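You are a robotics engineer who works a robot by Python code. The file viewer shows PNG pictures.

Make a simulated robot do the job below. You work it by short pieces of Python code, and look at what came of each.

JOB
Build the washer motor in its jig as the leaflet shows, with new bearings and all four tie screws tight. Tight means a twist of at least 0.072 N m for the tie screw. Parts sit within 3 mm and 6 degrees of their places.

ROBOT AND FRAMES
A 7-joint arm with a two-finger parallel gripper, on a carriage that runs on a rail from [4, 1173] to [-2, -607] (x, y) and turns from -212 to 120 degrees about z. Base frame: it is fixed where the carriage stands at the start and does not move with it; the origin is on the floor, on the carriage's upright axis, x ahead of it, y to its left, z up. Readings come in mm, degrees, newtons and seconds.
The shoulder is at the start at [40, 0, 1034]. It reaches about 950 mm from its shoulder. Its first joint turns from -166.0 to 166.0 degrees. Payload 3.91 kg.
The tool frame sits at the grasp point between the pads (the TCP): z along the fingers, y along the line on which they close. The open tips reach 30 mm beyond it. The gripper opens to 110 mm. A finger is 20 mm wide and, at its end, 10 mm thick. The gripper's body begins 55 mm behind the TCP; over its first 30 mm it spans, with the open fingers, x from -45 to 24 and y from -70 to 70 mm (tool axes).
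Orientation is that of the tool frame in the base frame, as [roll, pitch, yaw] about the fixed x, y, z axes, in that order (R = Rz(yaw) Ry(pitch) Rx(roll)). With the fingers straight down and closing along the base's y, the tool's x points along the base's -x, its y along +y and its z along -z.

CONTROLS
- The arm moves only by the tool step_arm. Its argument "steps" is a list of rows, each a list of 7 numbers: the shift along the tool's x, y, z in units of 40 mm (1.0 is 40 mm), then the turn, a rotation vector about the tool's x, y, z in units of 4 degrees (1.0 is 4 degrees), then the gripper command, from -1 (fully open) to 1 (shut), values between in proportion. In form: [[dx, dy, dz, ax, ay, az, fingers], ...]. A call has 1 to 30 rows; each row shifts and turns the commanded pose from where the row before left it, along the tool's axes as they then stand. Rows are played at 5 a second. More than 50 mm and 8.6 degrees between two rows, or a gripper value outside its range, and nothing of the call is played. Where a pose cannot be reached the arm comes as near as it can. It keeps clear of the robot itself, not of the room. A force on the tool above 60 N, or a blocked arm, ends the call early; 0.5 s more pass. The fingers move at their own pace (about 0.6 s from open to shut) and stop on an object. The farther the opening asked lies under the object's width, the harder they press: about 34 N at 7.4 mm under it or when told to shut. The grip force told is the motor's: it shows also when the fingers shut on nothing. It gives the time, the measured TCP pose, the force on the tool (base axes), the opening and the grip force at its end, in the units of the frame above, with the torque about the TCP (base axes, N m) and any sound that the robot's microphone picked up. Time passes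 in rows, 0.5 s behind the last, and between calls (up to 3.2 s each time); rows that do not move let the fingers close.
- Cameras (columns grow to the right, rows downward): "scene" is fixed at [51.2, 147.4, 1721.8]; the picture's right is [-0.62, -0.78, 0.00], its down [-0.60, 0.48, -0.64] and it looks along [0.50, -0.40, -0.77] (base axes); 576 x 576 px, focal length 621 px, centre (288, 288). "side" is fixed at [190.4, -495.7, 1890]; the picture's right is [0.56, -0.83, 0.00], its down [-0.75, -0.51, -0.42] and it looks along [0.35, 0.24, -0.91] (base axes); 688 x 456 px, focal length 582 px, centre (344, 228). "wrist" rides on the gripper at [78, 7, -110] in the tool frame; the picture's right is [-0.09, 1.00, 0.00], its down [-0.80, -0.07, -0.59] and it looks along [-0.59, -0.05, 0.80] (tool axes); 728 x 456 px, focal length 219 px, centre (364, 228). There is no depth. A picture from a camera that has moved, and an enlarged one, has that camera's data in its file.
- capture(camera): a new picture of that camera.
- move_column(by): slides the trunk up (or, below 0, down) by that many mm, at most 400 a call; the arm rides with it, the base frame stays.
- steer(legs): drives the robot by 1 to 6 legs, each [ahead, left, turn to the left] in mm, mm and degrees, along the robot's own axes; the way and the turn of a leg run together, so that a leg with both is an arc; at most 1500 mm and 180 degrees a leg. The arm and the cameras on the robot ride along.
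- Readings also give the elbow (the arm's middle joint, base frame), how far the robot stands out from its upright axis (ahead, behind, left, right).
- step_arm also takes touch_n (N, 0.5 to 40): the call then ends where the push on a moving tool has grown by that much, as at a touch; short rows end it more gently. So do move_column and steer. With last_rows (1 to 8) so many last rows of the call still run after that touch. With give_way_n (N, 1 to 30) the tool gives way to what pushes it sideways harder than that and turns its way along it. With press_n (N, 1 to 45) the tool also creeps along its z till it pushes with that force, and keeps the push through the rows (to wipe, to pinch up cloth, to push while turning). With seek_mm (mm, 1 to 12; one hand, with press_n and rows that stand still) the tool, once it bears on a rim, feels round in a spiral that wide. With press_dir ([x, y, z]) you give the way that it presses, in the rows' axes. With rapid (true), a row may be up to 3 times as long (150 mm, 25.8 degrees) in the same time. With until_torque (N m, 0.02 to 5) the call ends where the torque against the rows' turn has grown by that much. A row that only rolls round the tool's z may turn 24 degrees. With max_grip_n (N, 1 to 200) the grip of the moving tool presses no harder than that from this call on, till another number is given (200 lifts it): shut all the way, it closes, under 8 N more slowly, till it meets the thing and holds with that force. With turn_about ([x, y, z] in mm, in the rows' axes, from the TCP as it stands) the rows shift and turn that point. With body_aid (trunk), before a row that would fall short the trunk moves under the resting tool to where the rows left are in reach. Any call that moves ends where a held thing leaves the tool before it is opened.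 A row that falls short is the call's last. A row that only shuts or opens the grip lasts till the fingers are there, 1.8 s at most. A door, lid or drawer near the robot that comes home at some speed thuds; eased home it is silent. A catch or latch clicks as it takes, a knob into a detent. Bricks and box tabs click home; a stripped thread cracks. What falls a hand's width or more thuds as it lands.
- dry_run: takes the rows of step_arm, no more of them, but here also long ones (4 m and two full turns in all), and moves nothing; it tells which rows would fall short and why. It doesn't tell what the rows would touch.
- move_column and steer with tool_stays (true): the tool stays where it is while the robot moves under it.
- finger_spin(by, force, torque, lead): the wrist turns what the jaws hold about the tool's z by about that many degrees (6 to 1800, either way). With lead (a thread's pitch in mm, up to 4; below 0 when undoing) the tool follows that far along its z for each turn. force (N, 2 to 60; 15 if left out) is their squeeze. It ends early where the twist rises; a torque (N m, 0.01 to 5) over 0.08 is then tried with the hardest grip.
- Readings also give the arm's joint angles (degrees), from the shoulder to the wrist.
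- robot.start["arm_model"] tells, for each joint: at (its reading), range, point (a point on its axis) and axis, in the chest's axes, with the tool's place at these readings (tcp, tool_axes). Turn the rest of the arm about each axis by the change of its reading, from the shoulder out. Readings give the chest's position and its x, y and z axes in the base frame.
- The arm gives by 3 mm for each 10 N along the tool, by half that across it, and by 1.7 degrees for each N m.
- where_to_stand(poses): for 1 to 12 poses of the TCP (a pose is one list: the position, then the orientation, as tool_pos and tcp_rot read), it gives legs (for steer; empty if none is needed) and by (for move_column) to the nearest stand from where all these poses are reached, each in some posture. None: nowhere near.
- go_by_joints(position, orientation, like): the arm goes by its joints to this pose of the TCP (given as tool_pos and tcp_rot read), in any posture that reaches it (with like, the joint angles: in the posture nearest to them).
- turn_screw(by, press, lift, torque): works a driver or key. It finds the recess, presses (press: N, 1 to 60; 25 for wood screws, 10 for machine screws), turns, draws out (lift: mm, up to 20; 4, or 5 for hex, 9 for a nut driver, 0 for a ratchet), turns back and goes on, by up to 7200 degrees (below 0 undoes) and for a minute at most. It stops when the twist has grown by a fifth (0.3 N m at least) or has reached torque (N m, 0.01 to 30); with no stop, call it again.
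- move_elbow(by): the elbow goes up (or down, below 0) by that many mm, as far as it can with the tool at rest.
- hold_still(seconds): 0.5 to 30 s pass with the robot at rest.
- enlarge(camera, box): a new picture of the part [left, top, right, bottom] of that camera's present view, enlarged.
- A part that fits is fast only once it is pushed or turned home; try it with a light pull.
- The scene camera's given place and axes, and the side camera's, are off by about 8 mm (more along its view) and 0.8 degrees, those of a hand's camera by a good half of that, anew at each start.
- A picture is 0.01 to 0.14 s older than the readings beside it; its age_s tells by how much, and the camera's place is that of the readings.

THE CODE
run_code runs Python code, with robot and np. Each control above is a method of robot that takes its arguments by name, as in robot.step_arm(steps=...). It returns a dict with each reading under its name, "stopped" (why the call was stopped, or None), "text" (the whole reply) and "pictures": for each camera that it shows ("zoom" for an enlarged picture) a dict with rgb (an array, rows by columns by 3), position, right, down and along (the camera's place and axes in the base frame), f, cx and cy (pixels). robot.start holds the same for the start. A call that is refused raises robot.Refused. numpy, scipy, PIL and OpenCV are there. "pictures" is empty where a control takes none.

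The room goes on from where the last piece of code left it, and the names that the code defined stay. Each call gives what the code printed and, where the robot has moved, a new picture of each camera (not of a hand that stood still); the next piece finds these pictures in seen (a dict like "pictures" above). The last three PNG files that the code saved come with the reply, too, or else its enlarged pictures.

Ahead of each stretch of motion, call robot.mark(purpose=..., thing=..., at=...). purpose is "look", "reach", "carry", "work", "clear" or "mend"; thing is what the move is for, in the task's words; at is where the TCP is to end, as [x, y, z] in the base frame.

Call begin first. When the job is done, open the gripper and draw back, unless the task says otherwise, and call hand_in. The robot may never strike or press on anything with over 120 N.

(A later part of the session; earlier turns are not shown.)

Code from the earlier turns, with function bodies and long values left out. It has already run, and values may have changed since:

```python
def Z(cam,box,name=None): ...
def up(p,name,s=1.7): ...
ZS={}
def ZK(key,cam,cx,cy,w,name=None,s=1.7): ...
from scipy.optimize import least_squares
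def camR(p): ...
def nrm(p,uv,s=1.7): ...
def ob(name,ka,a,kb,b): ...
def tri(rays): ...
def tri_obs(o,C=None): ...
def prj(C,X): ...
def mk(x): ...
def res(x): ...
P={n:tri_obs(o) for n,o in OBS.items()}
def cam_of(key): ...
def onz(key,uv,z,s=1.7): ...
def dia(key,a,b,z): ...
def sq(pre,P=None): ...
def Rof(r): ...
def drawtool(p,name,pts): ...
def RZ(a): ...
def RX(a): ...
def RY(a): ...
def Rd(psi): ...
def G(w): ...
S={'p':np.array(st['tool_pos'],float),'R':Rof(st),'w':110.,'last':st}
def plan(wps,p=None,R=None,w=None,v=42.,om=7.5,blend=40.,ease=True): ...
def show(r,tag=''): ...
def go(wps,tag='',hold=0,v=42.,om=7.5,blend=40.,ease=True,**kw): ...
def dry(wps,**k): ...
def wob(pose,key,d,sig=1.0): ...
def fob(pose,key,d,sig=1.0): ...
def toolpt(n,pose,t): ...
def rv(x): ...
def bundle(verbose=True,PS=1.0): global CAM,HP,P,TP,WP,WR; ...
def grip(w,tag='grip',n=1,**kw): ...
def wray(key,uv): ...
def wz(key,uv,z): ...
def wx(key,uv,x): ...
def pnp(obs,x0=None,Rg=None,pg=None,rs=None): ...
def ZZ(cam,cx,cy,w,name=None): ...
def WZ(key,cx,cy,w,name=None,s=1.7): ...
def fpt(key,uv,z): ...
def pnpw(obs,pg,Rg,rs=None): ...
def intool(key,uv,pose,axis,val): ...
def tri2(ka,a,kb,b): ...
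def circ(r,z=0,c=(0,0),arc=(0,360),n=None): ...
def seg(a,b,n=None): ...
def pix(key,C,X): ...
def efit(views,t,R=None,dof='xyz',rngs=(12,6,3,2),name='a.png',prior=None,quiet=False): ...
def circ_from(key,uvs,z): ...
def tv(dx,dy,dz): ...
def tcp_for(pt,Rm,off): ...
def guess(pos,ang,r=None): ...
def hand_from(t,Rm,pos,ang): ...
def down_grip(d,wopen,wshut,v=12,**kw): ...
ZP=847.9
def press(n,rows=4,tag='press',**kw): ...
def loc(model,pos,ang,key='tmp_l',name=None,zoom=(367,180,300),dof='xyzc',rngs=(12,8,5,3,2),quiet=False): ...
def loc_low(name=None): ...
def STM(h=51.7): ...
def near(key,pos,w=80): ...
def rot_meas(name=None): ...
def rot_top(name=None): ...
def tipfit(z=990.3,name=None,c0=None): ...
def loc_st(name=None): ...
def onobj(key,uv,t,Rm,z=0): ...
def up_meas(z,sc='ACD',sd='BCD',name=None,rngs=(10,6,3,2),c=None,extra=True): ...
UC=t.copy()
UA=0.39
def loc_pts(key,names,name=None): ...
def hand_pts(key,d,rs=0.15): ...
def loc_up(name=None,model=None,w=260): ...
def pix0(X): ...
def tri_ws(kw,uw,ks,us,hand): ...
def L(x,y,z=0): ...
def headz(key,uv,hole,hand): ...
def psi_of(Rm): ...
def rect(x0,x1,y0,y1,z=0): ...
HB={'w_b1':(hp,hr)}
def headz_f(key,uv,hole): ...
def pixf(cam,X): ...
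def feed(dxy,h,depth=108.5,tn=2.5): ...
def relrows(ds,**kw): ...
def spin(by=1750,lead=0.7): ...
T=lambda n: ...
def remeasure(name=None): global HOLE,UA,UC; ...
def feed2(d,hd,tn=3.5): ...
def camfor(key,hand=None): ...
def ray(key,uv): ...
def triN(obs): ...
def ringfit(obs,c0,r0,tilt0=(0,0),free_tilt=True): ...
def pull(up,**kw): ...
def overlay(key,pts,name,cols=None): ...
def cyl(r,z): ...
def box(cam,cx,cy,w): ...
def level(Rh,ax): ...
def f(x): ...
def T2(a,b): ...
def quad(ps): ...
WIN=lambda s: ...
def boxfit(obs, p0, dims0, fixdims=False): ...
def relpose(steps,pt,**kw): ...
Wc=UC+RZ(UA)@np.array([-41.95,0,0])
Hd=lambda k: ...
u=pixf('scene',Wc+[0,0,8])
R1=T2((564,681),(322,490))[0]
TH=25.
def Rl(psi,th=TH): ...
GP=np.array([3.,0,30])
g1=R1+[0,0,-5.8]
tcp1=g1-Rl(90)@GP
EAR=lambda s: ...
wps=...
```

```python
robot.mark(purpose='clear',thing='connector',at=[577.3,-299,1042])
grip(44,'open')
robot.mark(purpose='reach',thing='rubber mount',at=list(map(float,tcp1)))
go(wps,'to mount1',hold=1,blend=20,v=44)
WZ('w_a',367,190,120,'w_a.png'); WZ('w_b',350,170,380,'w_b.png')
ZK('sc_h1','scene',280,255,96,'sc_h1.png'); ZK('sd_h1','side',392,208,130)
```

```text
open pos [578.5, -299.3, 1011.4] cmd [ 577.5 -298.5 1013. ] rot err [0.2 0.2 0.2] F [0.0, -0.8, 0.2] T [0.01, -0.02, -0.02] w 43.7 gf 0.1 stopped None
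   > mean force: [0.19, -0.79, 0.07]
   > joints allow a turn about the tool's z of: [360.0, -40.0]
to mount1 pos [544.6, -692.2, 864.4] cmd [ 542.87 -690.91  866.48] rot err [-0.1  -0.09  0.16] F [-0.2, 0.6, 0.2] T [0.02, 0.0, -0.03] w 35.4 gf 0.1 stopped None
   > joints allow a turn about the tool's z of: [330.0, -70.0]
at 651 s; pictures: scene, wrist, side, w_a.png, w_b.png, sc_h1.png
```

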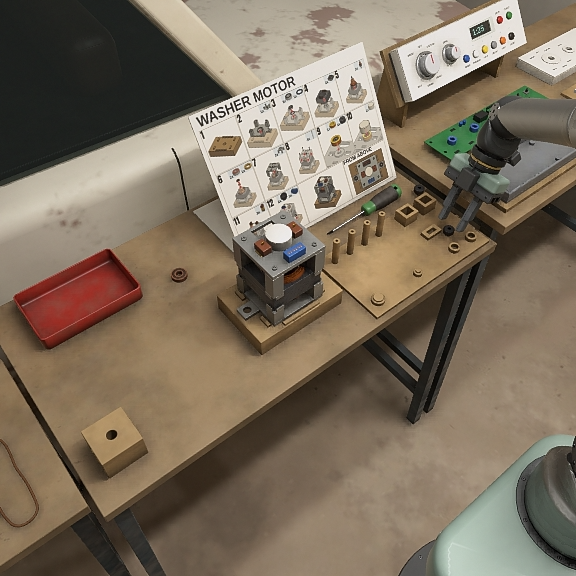

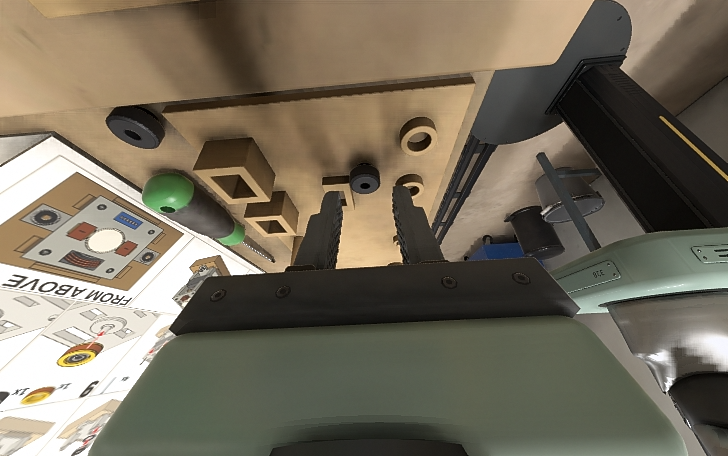

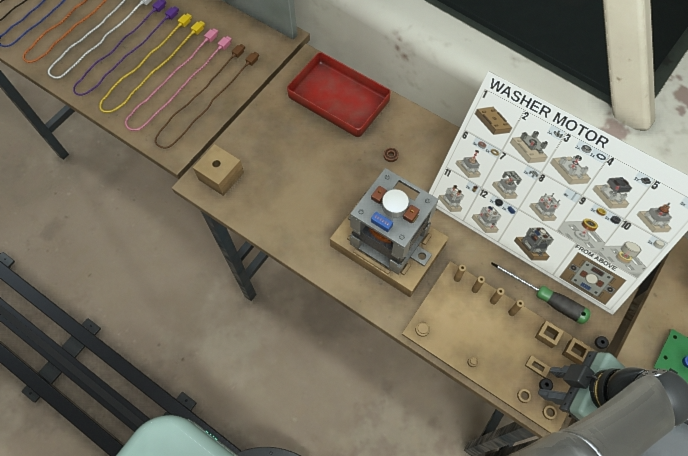

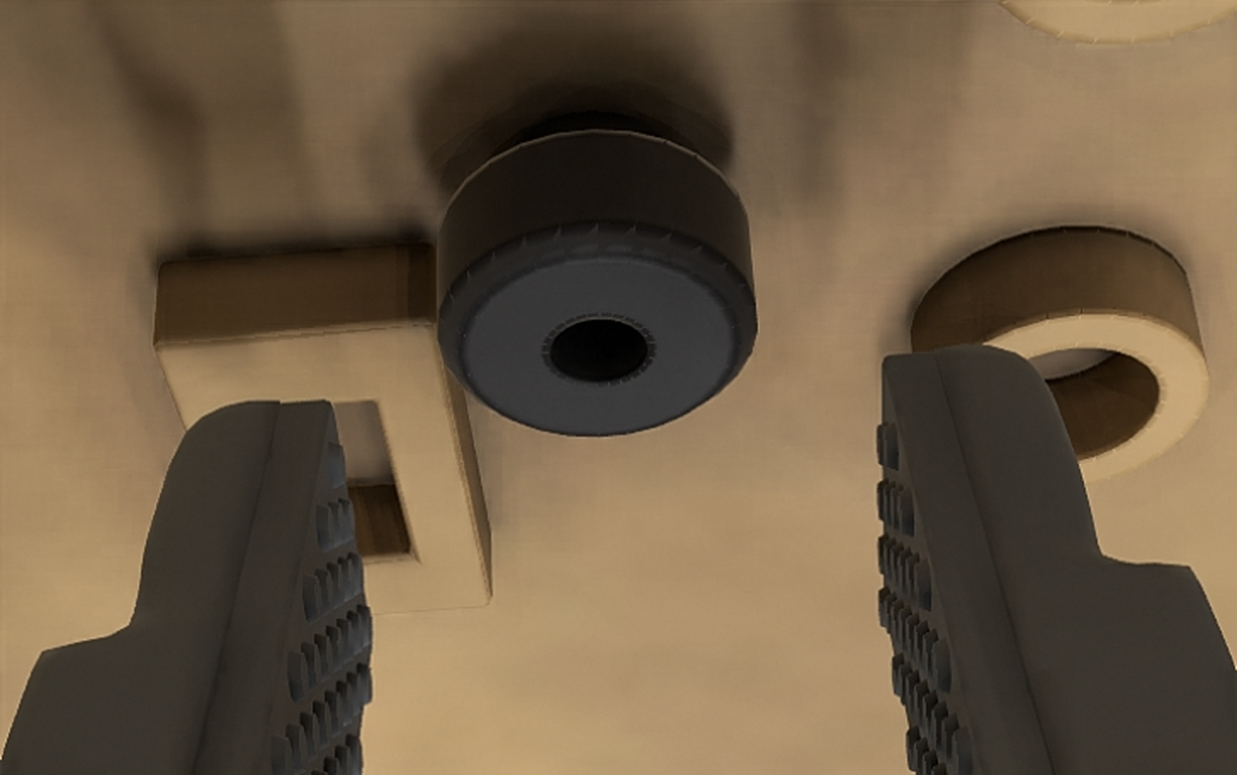

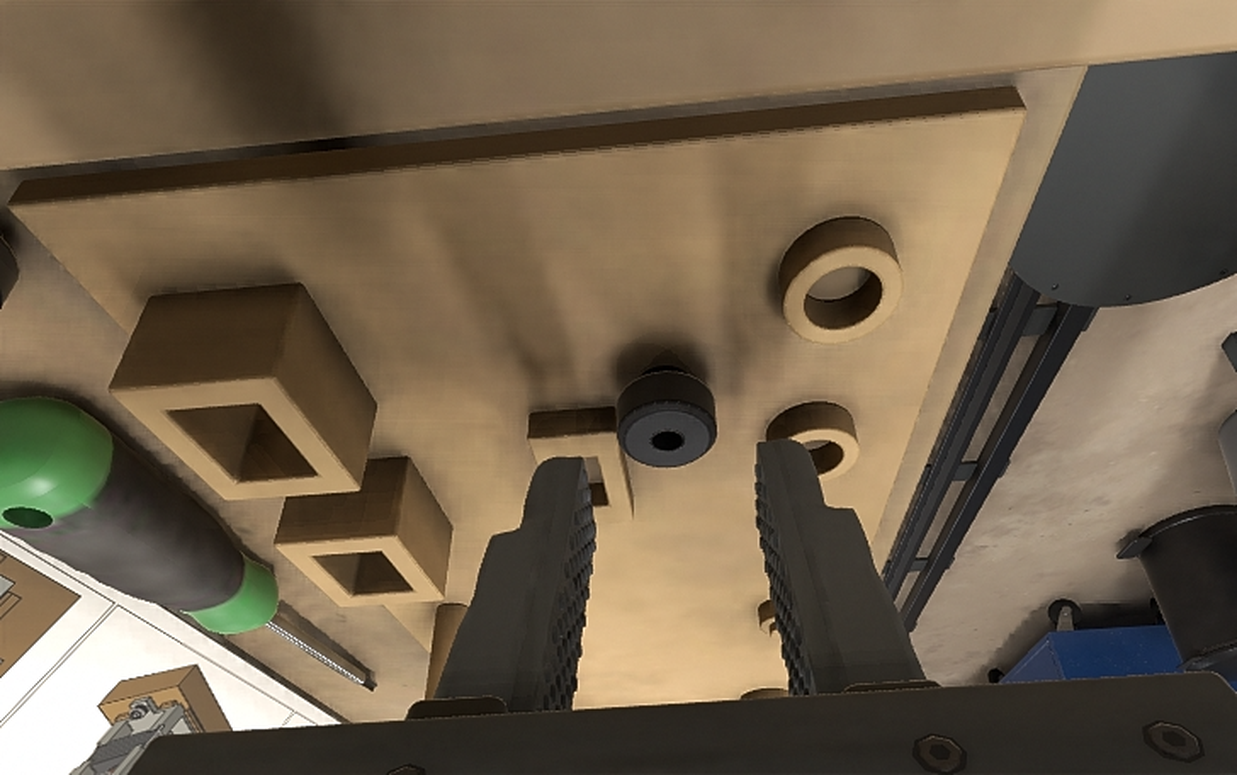

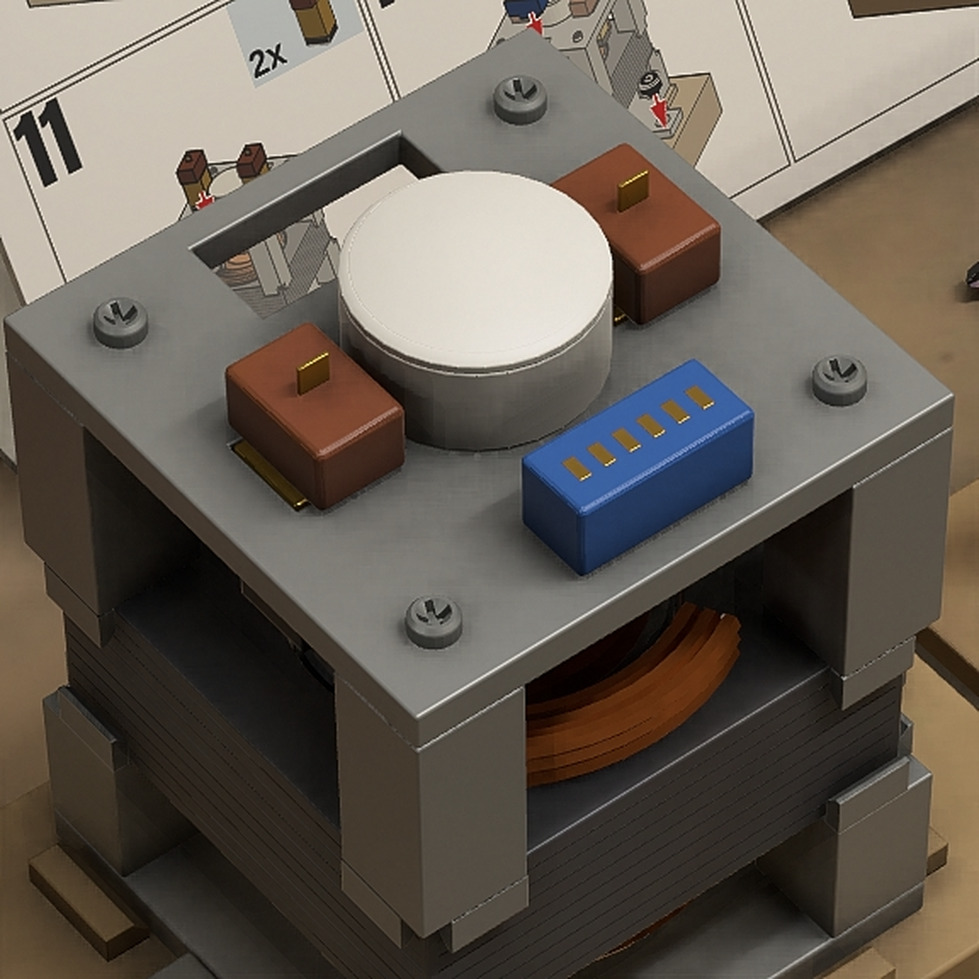

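```python
hp,hr=hand_pts('w_b',[(R1,(666,440)),(np.array([505.92,-708.87,818.6]),(843,298)),(np.array([643.86,-717.4,834.8]),(110,391)),(np.array([612.9,-717.6,834.8]),(273,377)),(np.array([643.7,-682.2,834.8]),(226,500)),(np.array([612.85,-682.25,834.8]),(361,491)),(np.array([695.9,-678.35,832.75]),(28,517))],rs=0.2)
print(hp,'move',g1-(hp+hr@GP))
ZS['W_t']=ZS['w_a']; HB['W_t']=(hp,hr)
print('top',triN([('W_t',(598,350)),('sc_k',(564,681)),('sd_k',(322,490))]))
for z in (-10,-11,-12): print(z,circ_from('W_t',[(600,129),(520,142),(680,143),(462,185),(735,190)],R1[2]+z))
for z in (-16,-17,-18): print(z,circ_from('W_t',[(590,112),(540,121),(645,121)],R1[2]+z))
print(circ_from('W_t',[(462,352),(737,338),(598,254),(598,433),(520,275),(690,275)],R1[2]))
ZK('sc_e','scene',247,311,40,'sc_e.png'); ZK('sd_e','side',420,255,60,'sd_e.png')
```

```text
res [ 1.47  0.1  -0.15  2.64 -0.27 -0.28 -1.33 -1.27  1.93 -0.49 -1.25 -2.01  0.03  1.35  0.27  1.85 -1.36]
[ 542.32 -691.48  866.28] move [  0.56   0.55 -16.81]
top (array([ 542.89, -680.93,  826.87]), [0.07, 0.05, 0.11])
-10 (array([ 542.83, -681.26,  816.82]), np.float64(11.20477482629655))
-11 (array([ 542.87, -680.16,  815.82]), np.float64(11.302370996028563))
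-12 (array([ 542.91, -679.05,  814.82]), np.float64(11.399967165821405))
-16 (array([ 543.14, -679.32,  810.82]), np.float64(8.69496772190536))
-17 (array([ 543.18, -678.25,  809.82]), np.float64(8.766941447158647))
-18 (array([ 543.23, -677.18,  808.82]), np.float64(8.838915172697845))
(array([ 542.83, -680.94,  826.82]), np.float64(9.825894642635625))
at 651 s; pictures: sc_e.png, sd_e.png
```

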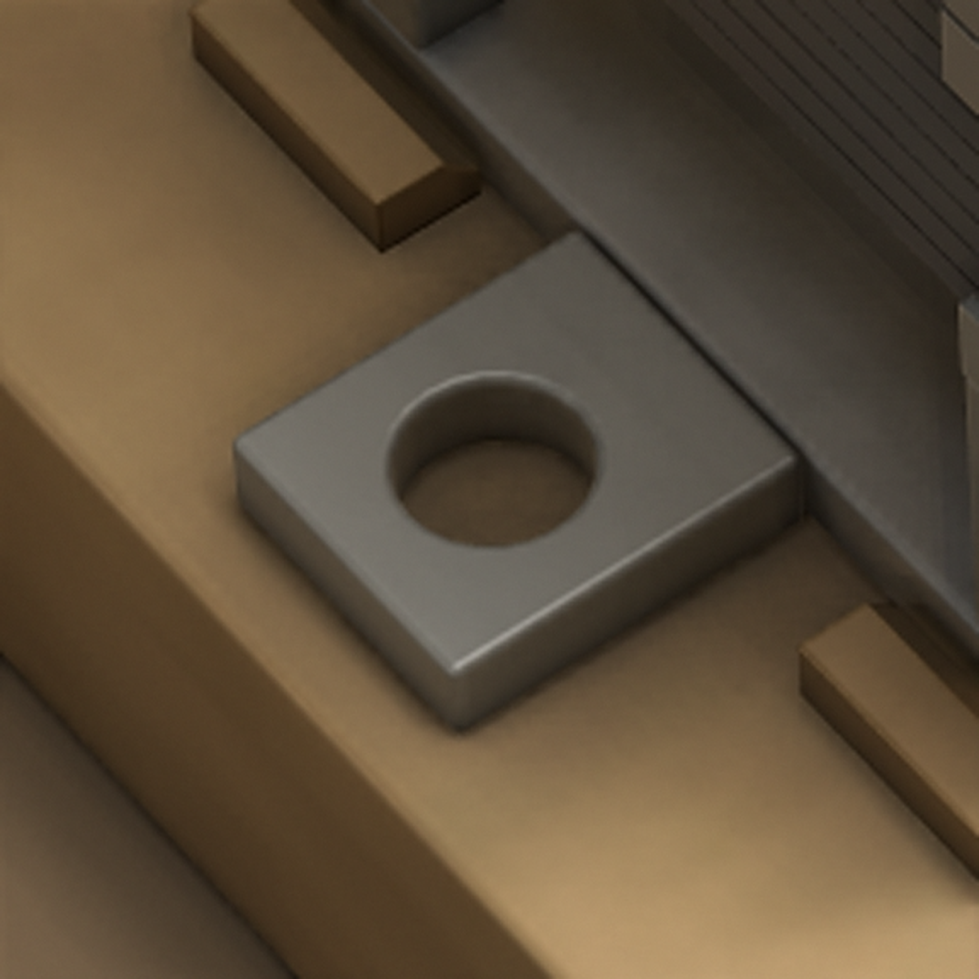

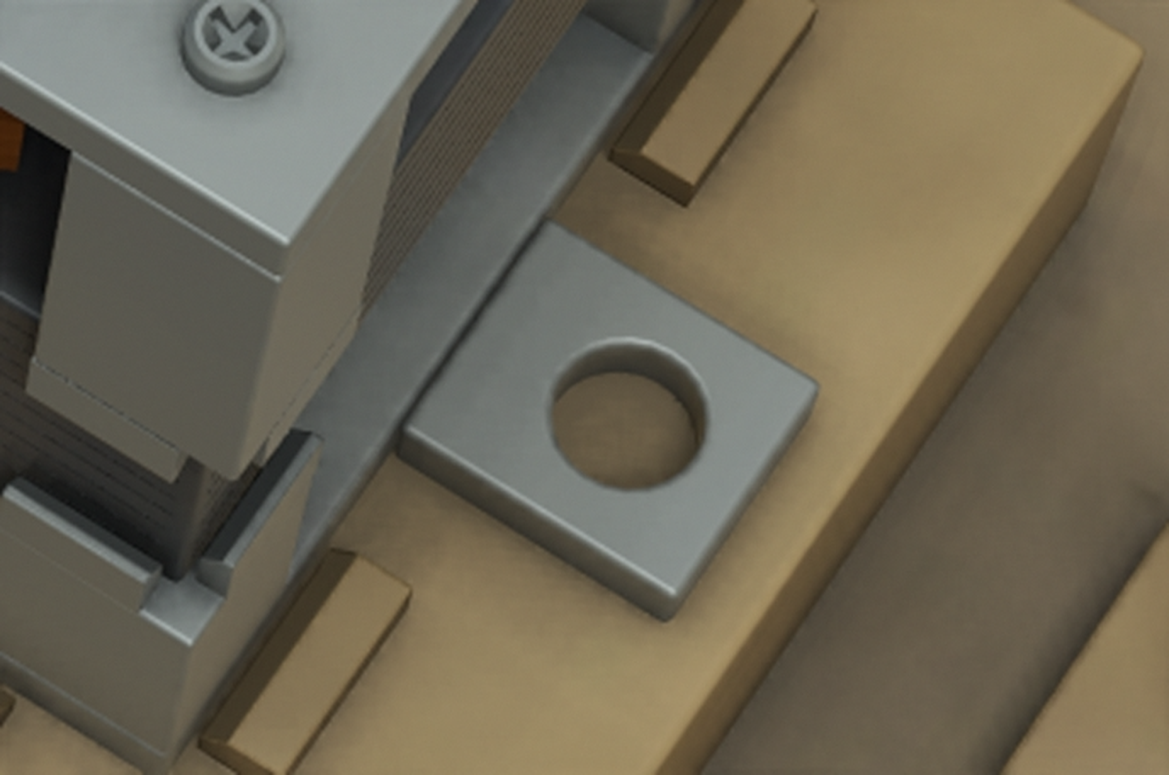

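```python
EP=circ_from('sc_e',[(384,462),(494,370),(605,460),(494,549),(415,397),(572,395),(572,524),(418,526)],ZP); EM=circ_from('sd_e',[(546,412),(628,337),(711,415),(630,492),(572,357),(688,360),(687,470),(571,470)],ZP)
print(EP,EM,EAR(1),EAR(-1))
d=g1-(hp+hr@GP)
down_grip(tuple(S['R'].T@d),34,0,v=9)
WZ('w_a',367,190,120,'w_a.png'); WZ('w_b',350,170,380,'w_b.png')
```

```text
(array([ 618.83, -224.89,  847.9 ]), np.float64(8.208330158641587)) (array([ 618.8 , -372.76,  847.9 ]), np.float64(8.19309562709646)) [ 618.58 -224.6   847.9 ] [ 618.66 -373.4   847.9 ]
grip pos [545.0, -689.4, 848.0] cmd [ 543.44 -690.37  849.66] rot err [-0.1 -0.   0.2] F [-0.6, 0.3, 0.3] T [0.0, 0.01, 0.0] w 21.2 gf 33.9 stopped None
   > mean force: [-0.05, -0.11, 0.31]
   > joints allow a turn about the tool's z of: [330.0, -70.0]
at 652 s; pictures: scene, wrist, side, w_a.png, w_b.png
```

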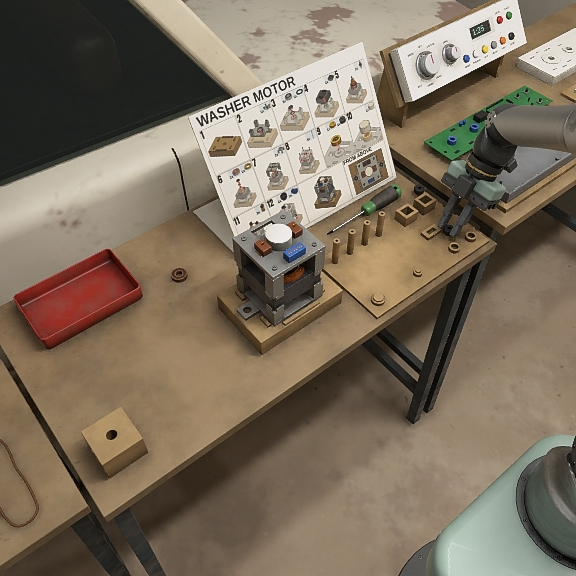

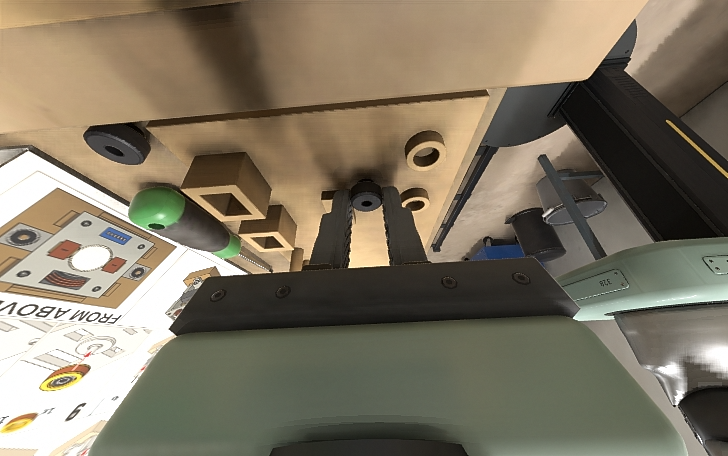

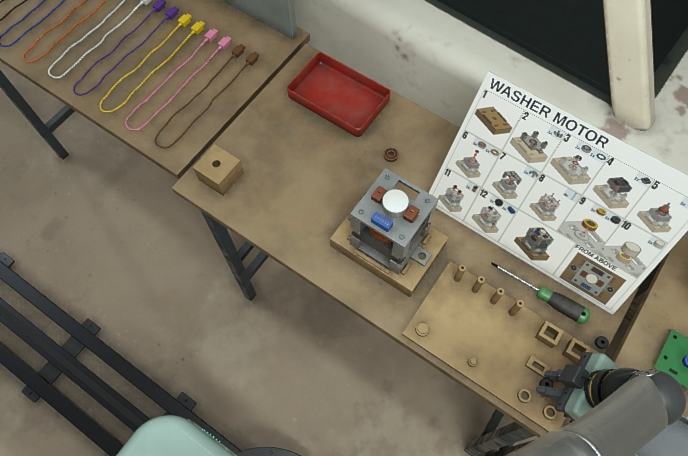

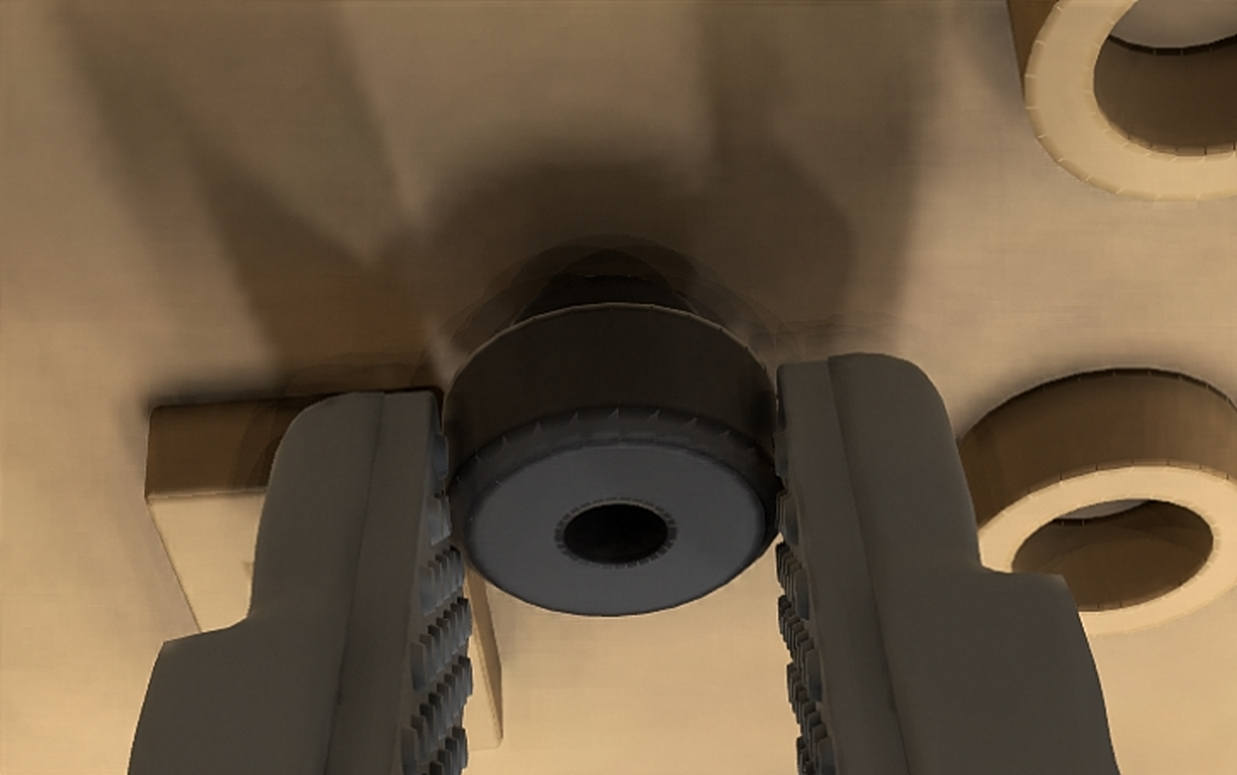

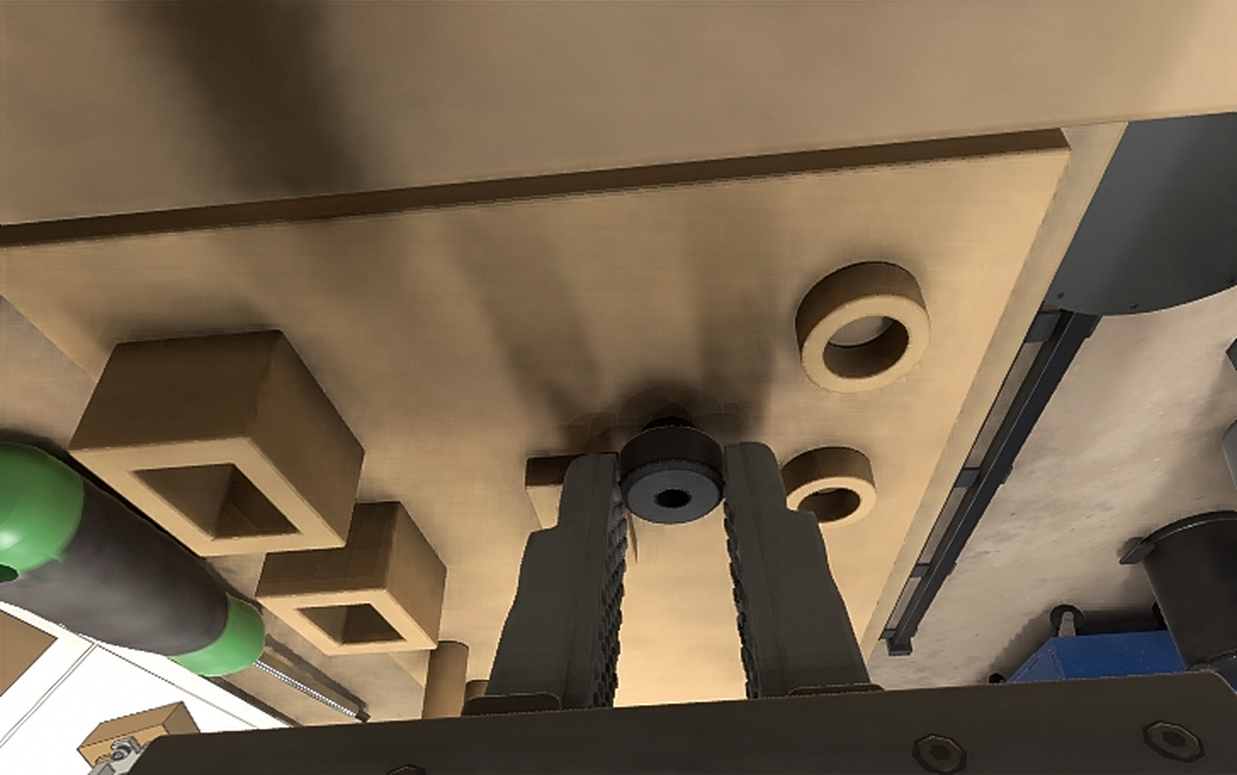

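```python
hp,hr=hand_pts('w_b',[(np.array([505.92,-708.87,818.6]),(866,346)),(np.array([643.86,-717.4,834.8]),(70,451)),(np.array([612.9,-717.6,834.8]),(250,440)),(np.array([643.7,-682.2,834.8]),(201,556)),(np.array([612.85,-682.25,834.8]),(340,548)),(np.array([506.08,-658.99,818.5]),(831,505))],rs=0.2)
ZS['W_t']=ZS['w_a']; HB['W_t']=(hp,hr)
c,rad=circ_from('W_t',[(468,535),(764,520),(617,443),(615,613),(530,463),(715,462)],826.85); print(hp,c,rad,circ_from('W_t',[(612,303),(520,321),(700,316),(462,365),(755,355)],816.55))
MT=hr.T@(c-hp); MAX=hr.T@np.array([0,0,1.]); print('top in tool',MT,'low corner over head bottom',MAX@(np.array([10,0,30])-MT)+10.3)
Em=np.array([618.8,-373.0,ZP])
seat=Em+[0,0,10.3]-Rl(90)@MT
robot.mark(purpose='carry',thing='rubber mount',at=list(map(float,seat)))
p=S['p'].copy()
wps=[(p+[0,0,78],None,0),(np.array([600,-470,945.]),None,0),(seat+[0,-6,52],None,0),(seat+[0,-1.5,13],None,0)]
go(wps,'mount1 over',hold=1,v=38,blend=25)
WZ('w_a',367,185,120,'w_a.png'); WZ('w_b',360,170,300,'w_b.png')
u=pixf('side',Em+[0,0,8]); ZK('sd_t','side',u[0],u[1],70,'sd_t.png')
```

```text
res [ 0.52  3.76 -1.35  1.35 -4.47 -3.45  2.55  0.76  5.15 -2.25 -1.11 -0.21 -0.41  2.71 -0.86]
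[ 543.61 -688.39  849.55] [ 543.53 -678.89  826.85] 9.953432166194677 (array([ 543.58, -679.  ,  816.55]), np.float64(11.383335179901929))
top in tool [ 0.96 -0.03 24.59] low corner over head bottom 1.5818700297382637
mount1 over pos [619.5, -381.1, 893.6] cmd [ 618.77 -384.03  893.89] rot err [-0.1 -0.   0.2] F [0.0, 0.6, 0.0] T [-0.02, 0.03, 0.02] w 21.3 gf 33.9 stopped None
   > joints allow a turn about the tool's z of: [310.0, -110.0]
at 655 s; pictures: scene, wrist, side, w_a.png, w_b.png, sd_t.png
```

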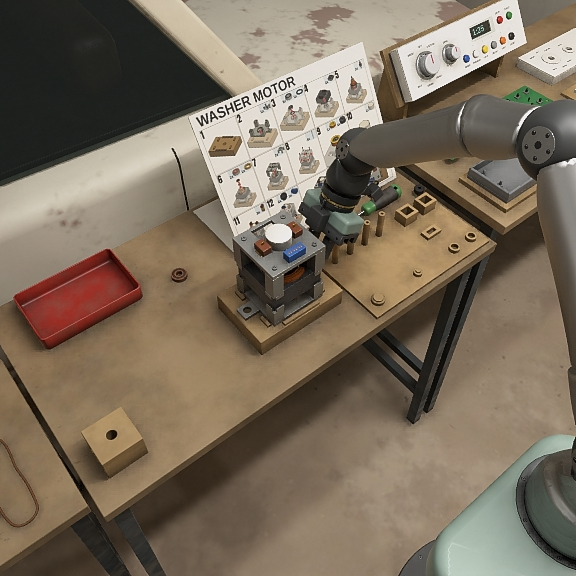

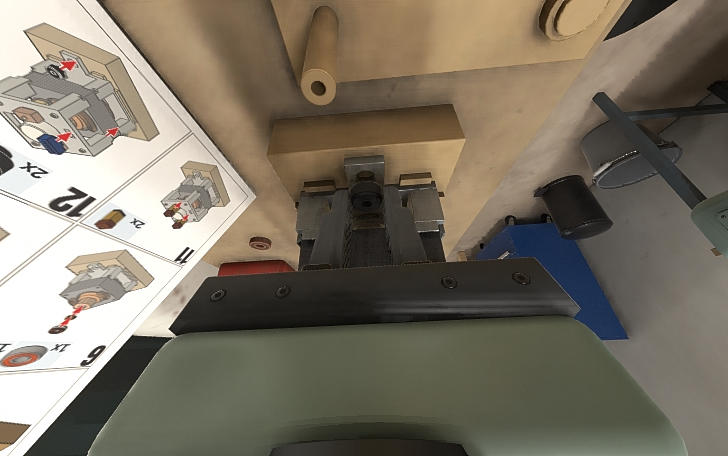

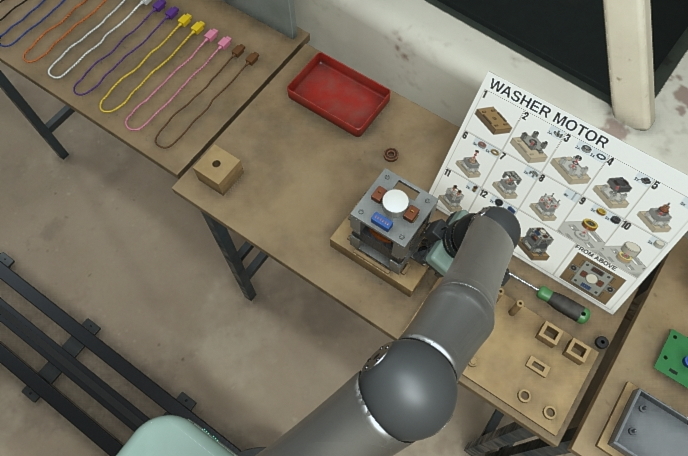

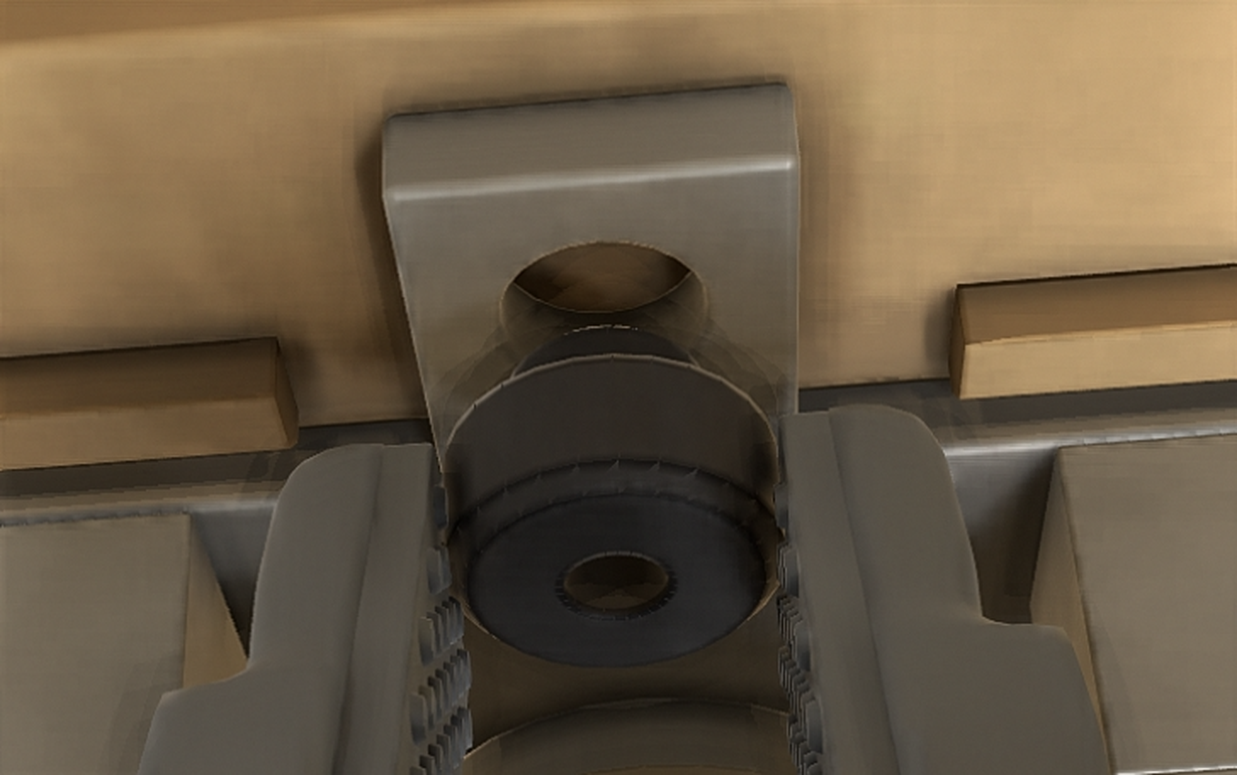

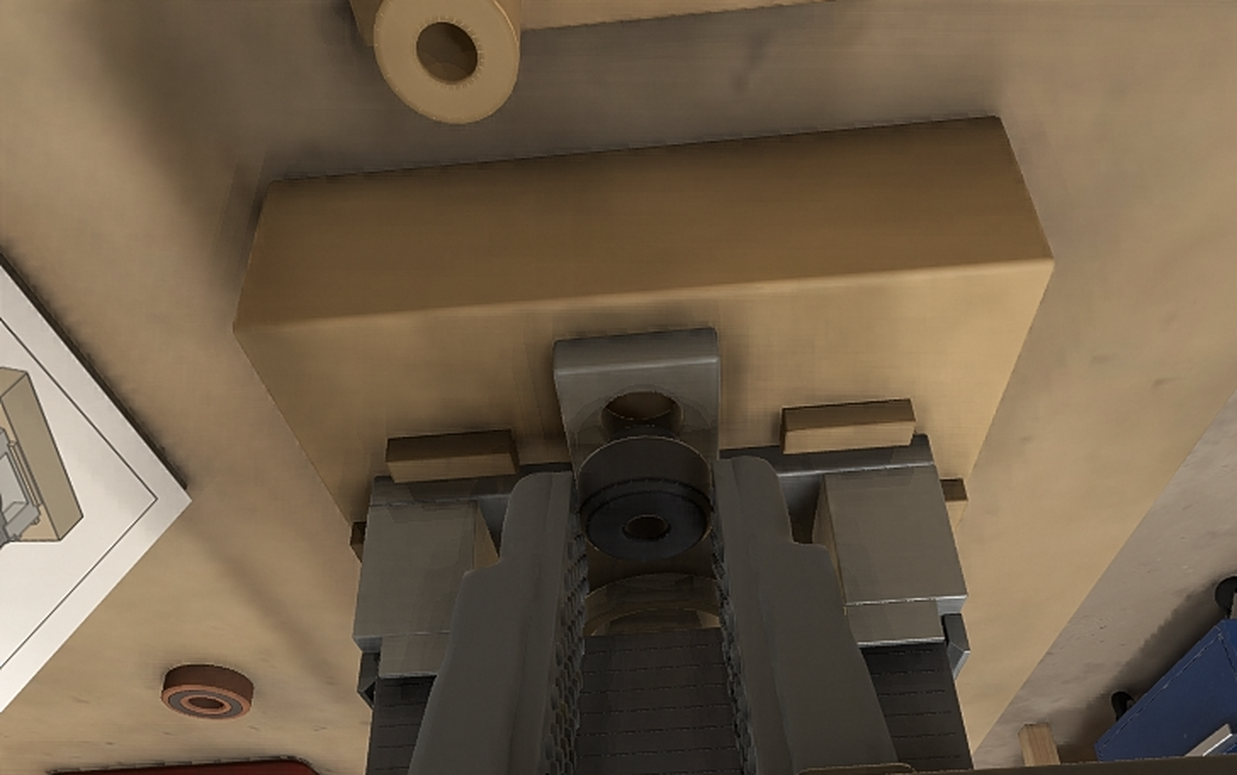

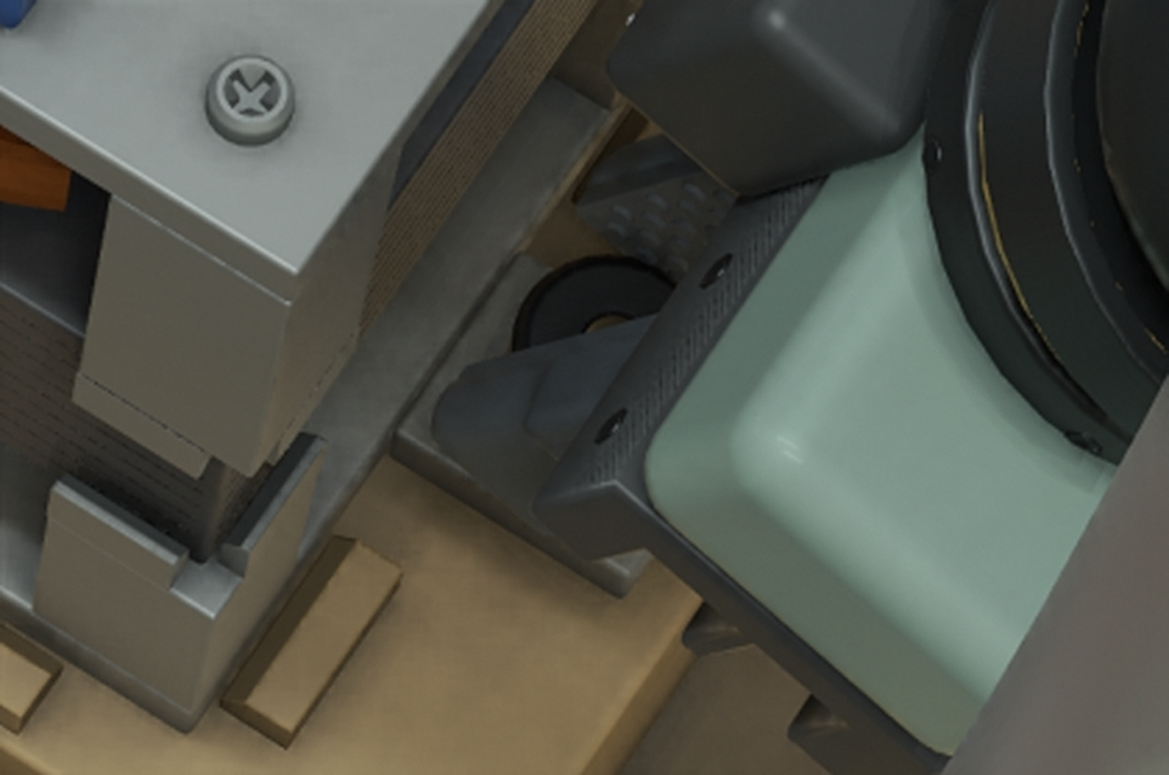

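```python
jB,jC=P['jigB'],P['jigC']
hp,hr=hand_pts('w_b',[(T('scr1'),(446,51)),(jB,(233,329)),(jC,(1054,262)),(np.r_[jB[:2],801.3],(268,181)),(np.r_[jC[:2],801.3],(1000,116)),(Em,(642,411))],rs=0.2)
ZS['W_t']=ZS['w_a']; HB['W_t']=(hp,hr)
print(hp,'top',hp+hr@MT,'hole',triN([('W_t',(604,300)),('sd_e',(629,414))]))
for z in (847.4,847.9,848.4): print(circ_from('W_t',[(500,305),(708,295),(603,240),(535,262),(675,257)],z),circ_from('sd_e',[(546,412),(628,337),(711,415),(630,492),(572,357),(688,360),(687,470),(571,470)],z))
Xt=hp+hr@MT
for z in (Xt[2]-1,Xt[2],Xt[2]+1): print(circ_from('W_t',[(468,587),(764,572),(617,494),(615,665),(530,514),(715,513)],z))
overlay('sd_t',[circ(9.85,0)[0]+Xt,circ(11.25,-1.5)[0]+Xt,circ(3.5,0)[0]+Xt],'a.png')
```

```text
res [ 1.26  1.36 -0.89 -2.38  0.6  -3.25  1.4  -1.16 -0.37 -0.95 -3.07  5.67 -2.09 -0.5  -0.68]
[ 618.45 -380.17  893.47] top [ 618.54 -370.76  870.73] hole (array([ 618.61, -372.88,  847.56]), [0.35, 0.35])
(array([ 618.36, -371.29,  847.4 ]), np.float64(7.655994152309789)) (array([ 619.01, -372.71,  847.4 ]), np.float64(8.197050943012803))
(array([ 618.35, -371.85,  847.9 ]), np.float64(7.621827122765581)) (array([ 618.8 , -372.76,  847.9 ]), np.float64(8.19309562709646))
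(array([ 618.33, -372.4 ,  848.4 ]), np.float64(7.587660093250643)) (array([ 618.59, -372.82,  848.4 ]), np.float64(8.189140311191665))
(array([ 618.57, -369.34,  869.73]), np.float64(10.073647539245162))
(array([ 618.52, -370.75,  870.73]), np.float64(9.961347856761298))
(array([ 618.47, -372.17,  871.73]), np.float64(9.849048174278762))
at 655 s; pictures: a.png
```

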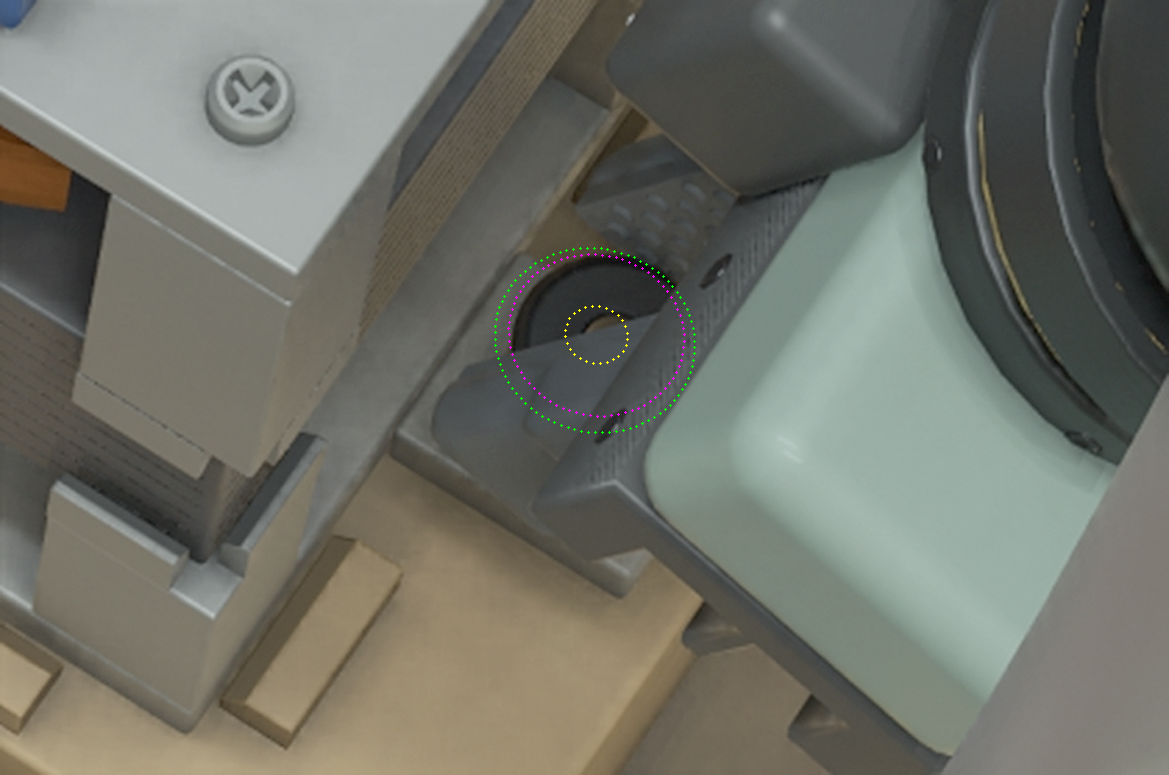

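```python
def mountfit(obs,c0):
    def f(x):
        e=[]
        for k,rr,dz,uvs in obs:
            for uv in uvs:
                o,d=ray(k,uv); X=o+d*(x[2]+dz-o[2])/d[2]; e.append(np.linalg.norm(X[:2]-x[:2])-rr)
        return np.array(e)
    q=least_squares(f,c0); print(q.x,q.fun.round(2)); return q.x
Xt=mountfit([('W_t',9.85,0,[(468,587),(764,572),(617,494),(615,665),(530,514),(715,513)]),('W_t',11.25,-10.3,[(612,354),(520,373),(700,368),(462,417),(755,407)]),('sd_t',11.2,-1.5,[(513,345),(533,290),(580,259),(620,256),(660,270)])],Xt)
MT=hr.T@(Xt-hp); print(MT,'low corner',MAX@(np.array([10,0,30])-MT)+10.3)
Hm=mountfit([('W_t',7.7,0,[(500,305),(708,295),(603,240),(535,262),(675,257)]),('sd_e',8.2,0,[(546,412),(628,337),(711,415),(630,492),(572,357),(688,360),(687,470),(571,470)])],Em)
print('offset',Xt-Hm)
```

```text
[ 618.39 -373.05  872.42] [ 0.05 -0.07  0.01 -0.21 -0.04 -0.06 -0.16 -0.03 -0.16  0.01 -0.25  0.06 -0.17 -0.11 -0.11 -0.25]
[ 2.33  0.12 22.1 ] low corner -0.09445185650590737
[ 618.33 -372.9   849.02] [-0.08 -0.1   0.12 -0.08 -0.   -0.1   0.01 -0.11  0.02 -0.18  0.23 -0.2   0.18]
offset [ 0.06 -0.15 23.39]
at 655 s; pictures: none, as the robot has not moved
```

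```python
r=relrows([(0,0.15,-3),(0,0,-2),(0,0,-1.5),(0,0,-1.5),(0,0,-2),(0,0,-2),(0,0,-1.5),(0,0,-1.5)],touch_n=5)
WZ('w_a',367,185,120,'w_a.png'); WZ('w_b',360,170,300)
ZK('sd_t','side',u[0],u[1],70,'sd_t.png')
```

```text
rel pos [620.8, -381.3, 881.5] cmd [ 620.8 -381.3  881.5] rot err [ 0.   -0.09  0.26] F [-1.9, 2.5, -0.1] T [0.06, 0.0, 0.02] w 21.3 gf 33.8 stopped stopped in row 8: the force on the tool changed by as much as was asked; the commanded pose now lies on the row's line, as far along as the tool got
   > joints allow a turn about the tool's z of: [310.0, -110.0]
   > heard: snap
   > stopped in row 8: the force on the tool changed by as much as was asked; the commanded pose now lies on the row's line, as far along as the tool got
at 658 s; pictures: scene, wrist, side, w_a.png, sd_t.png
```

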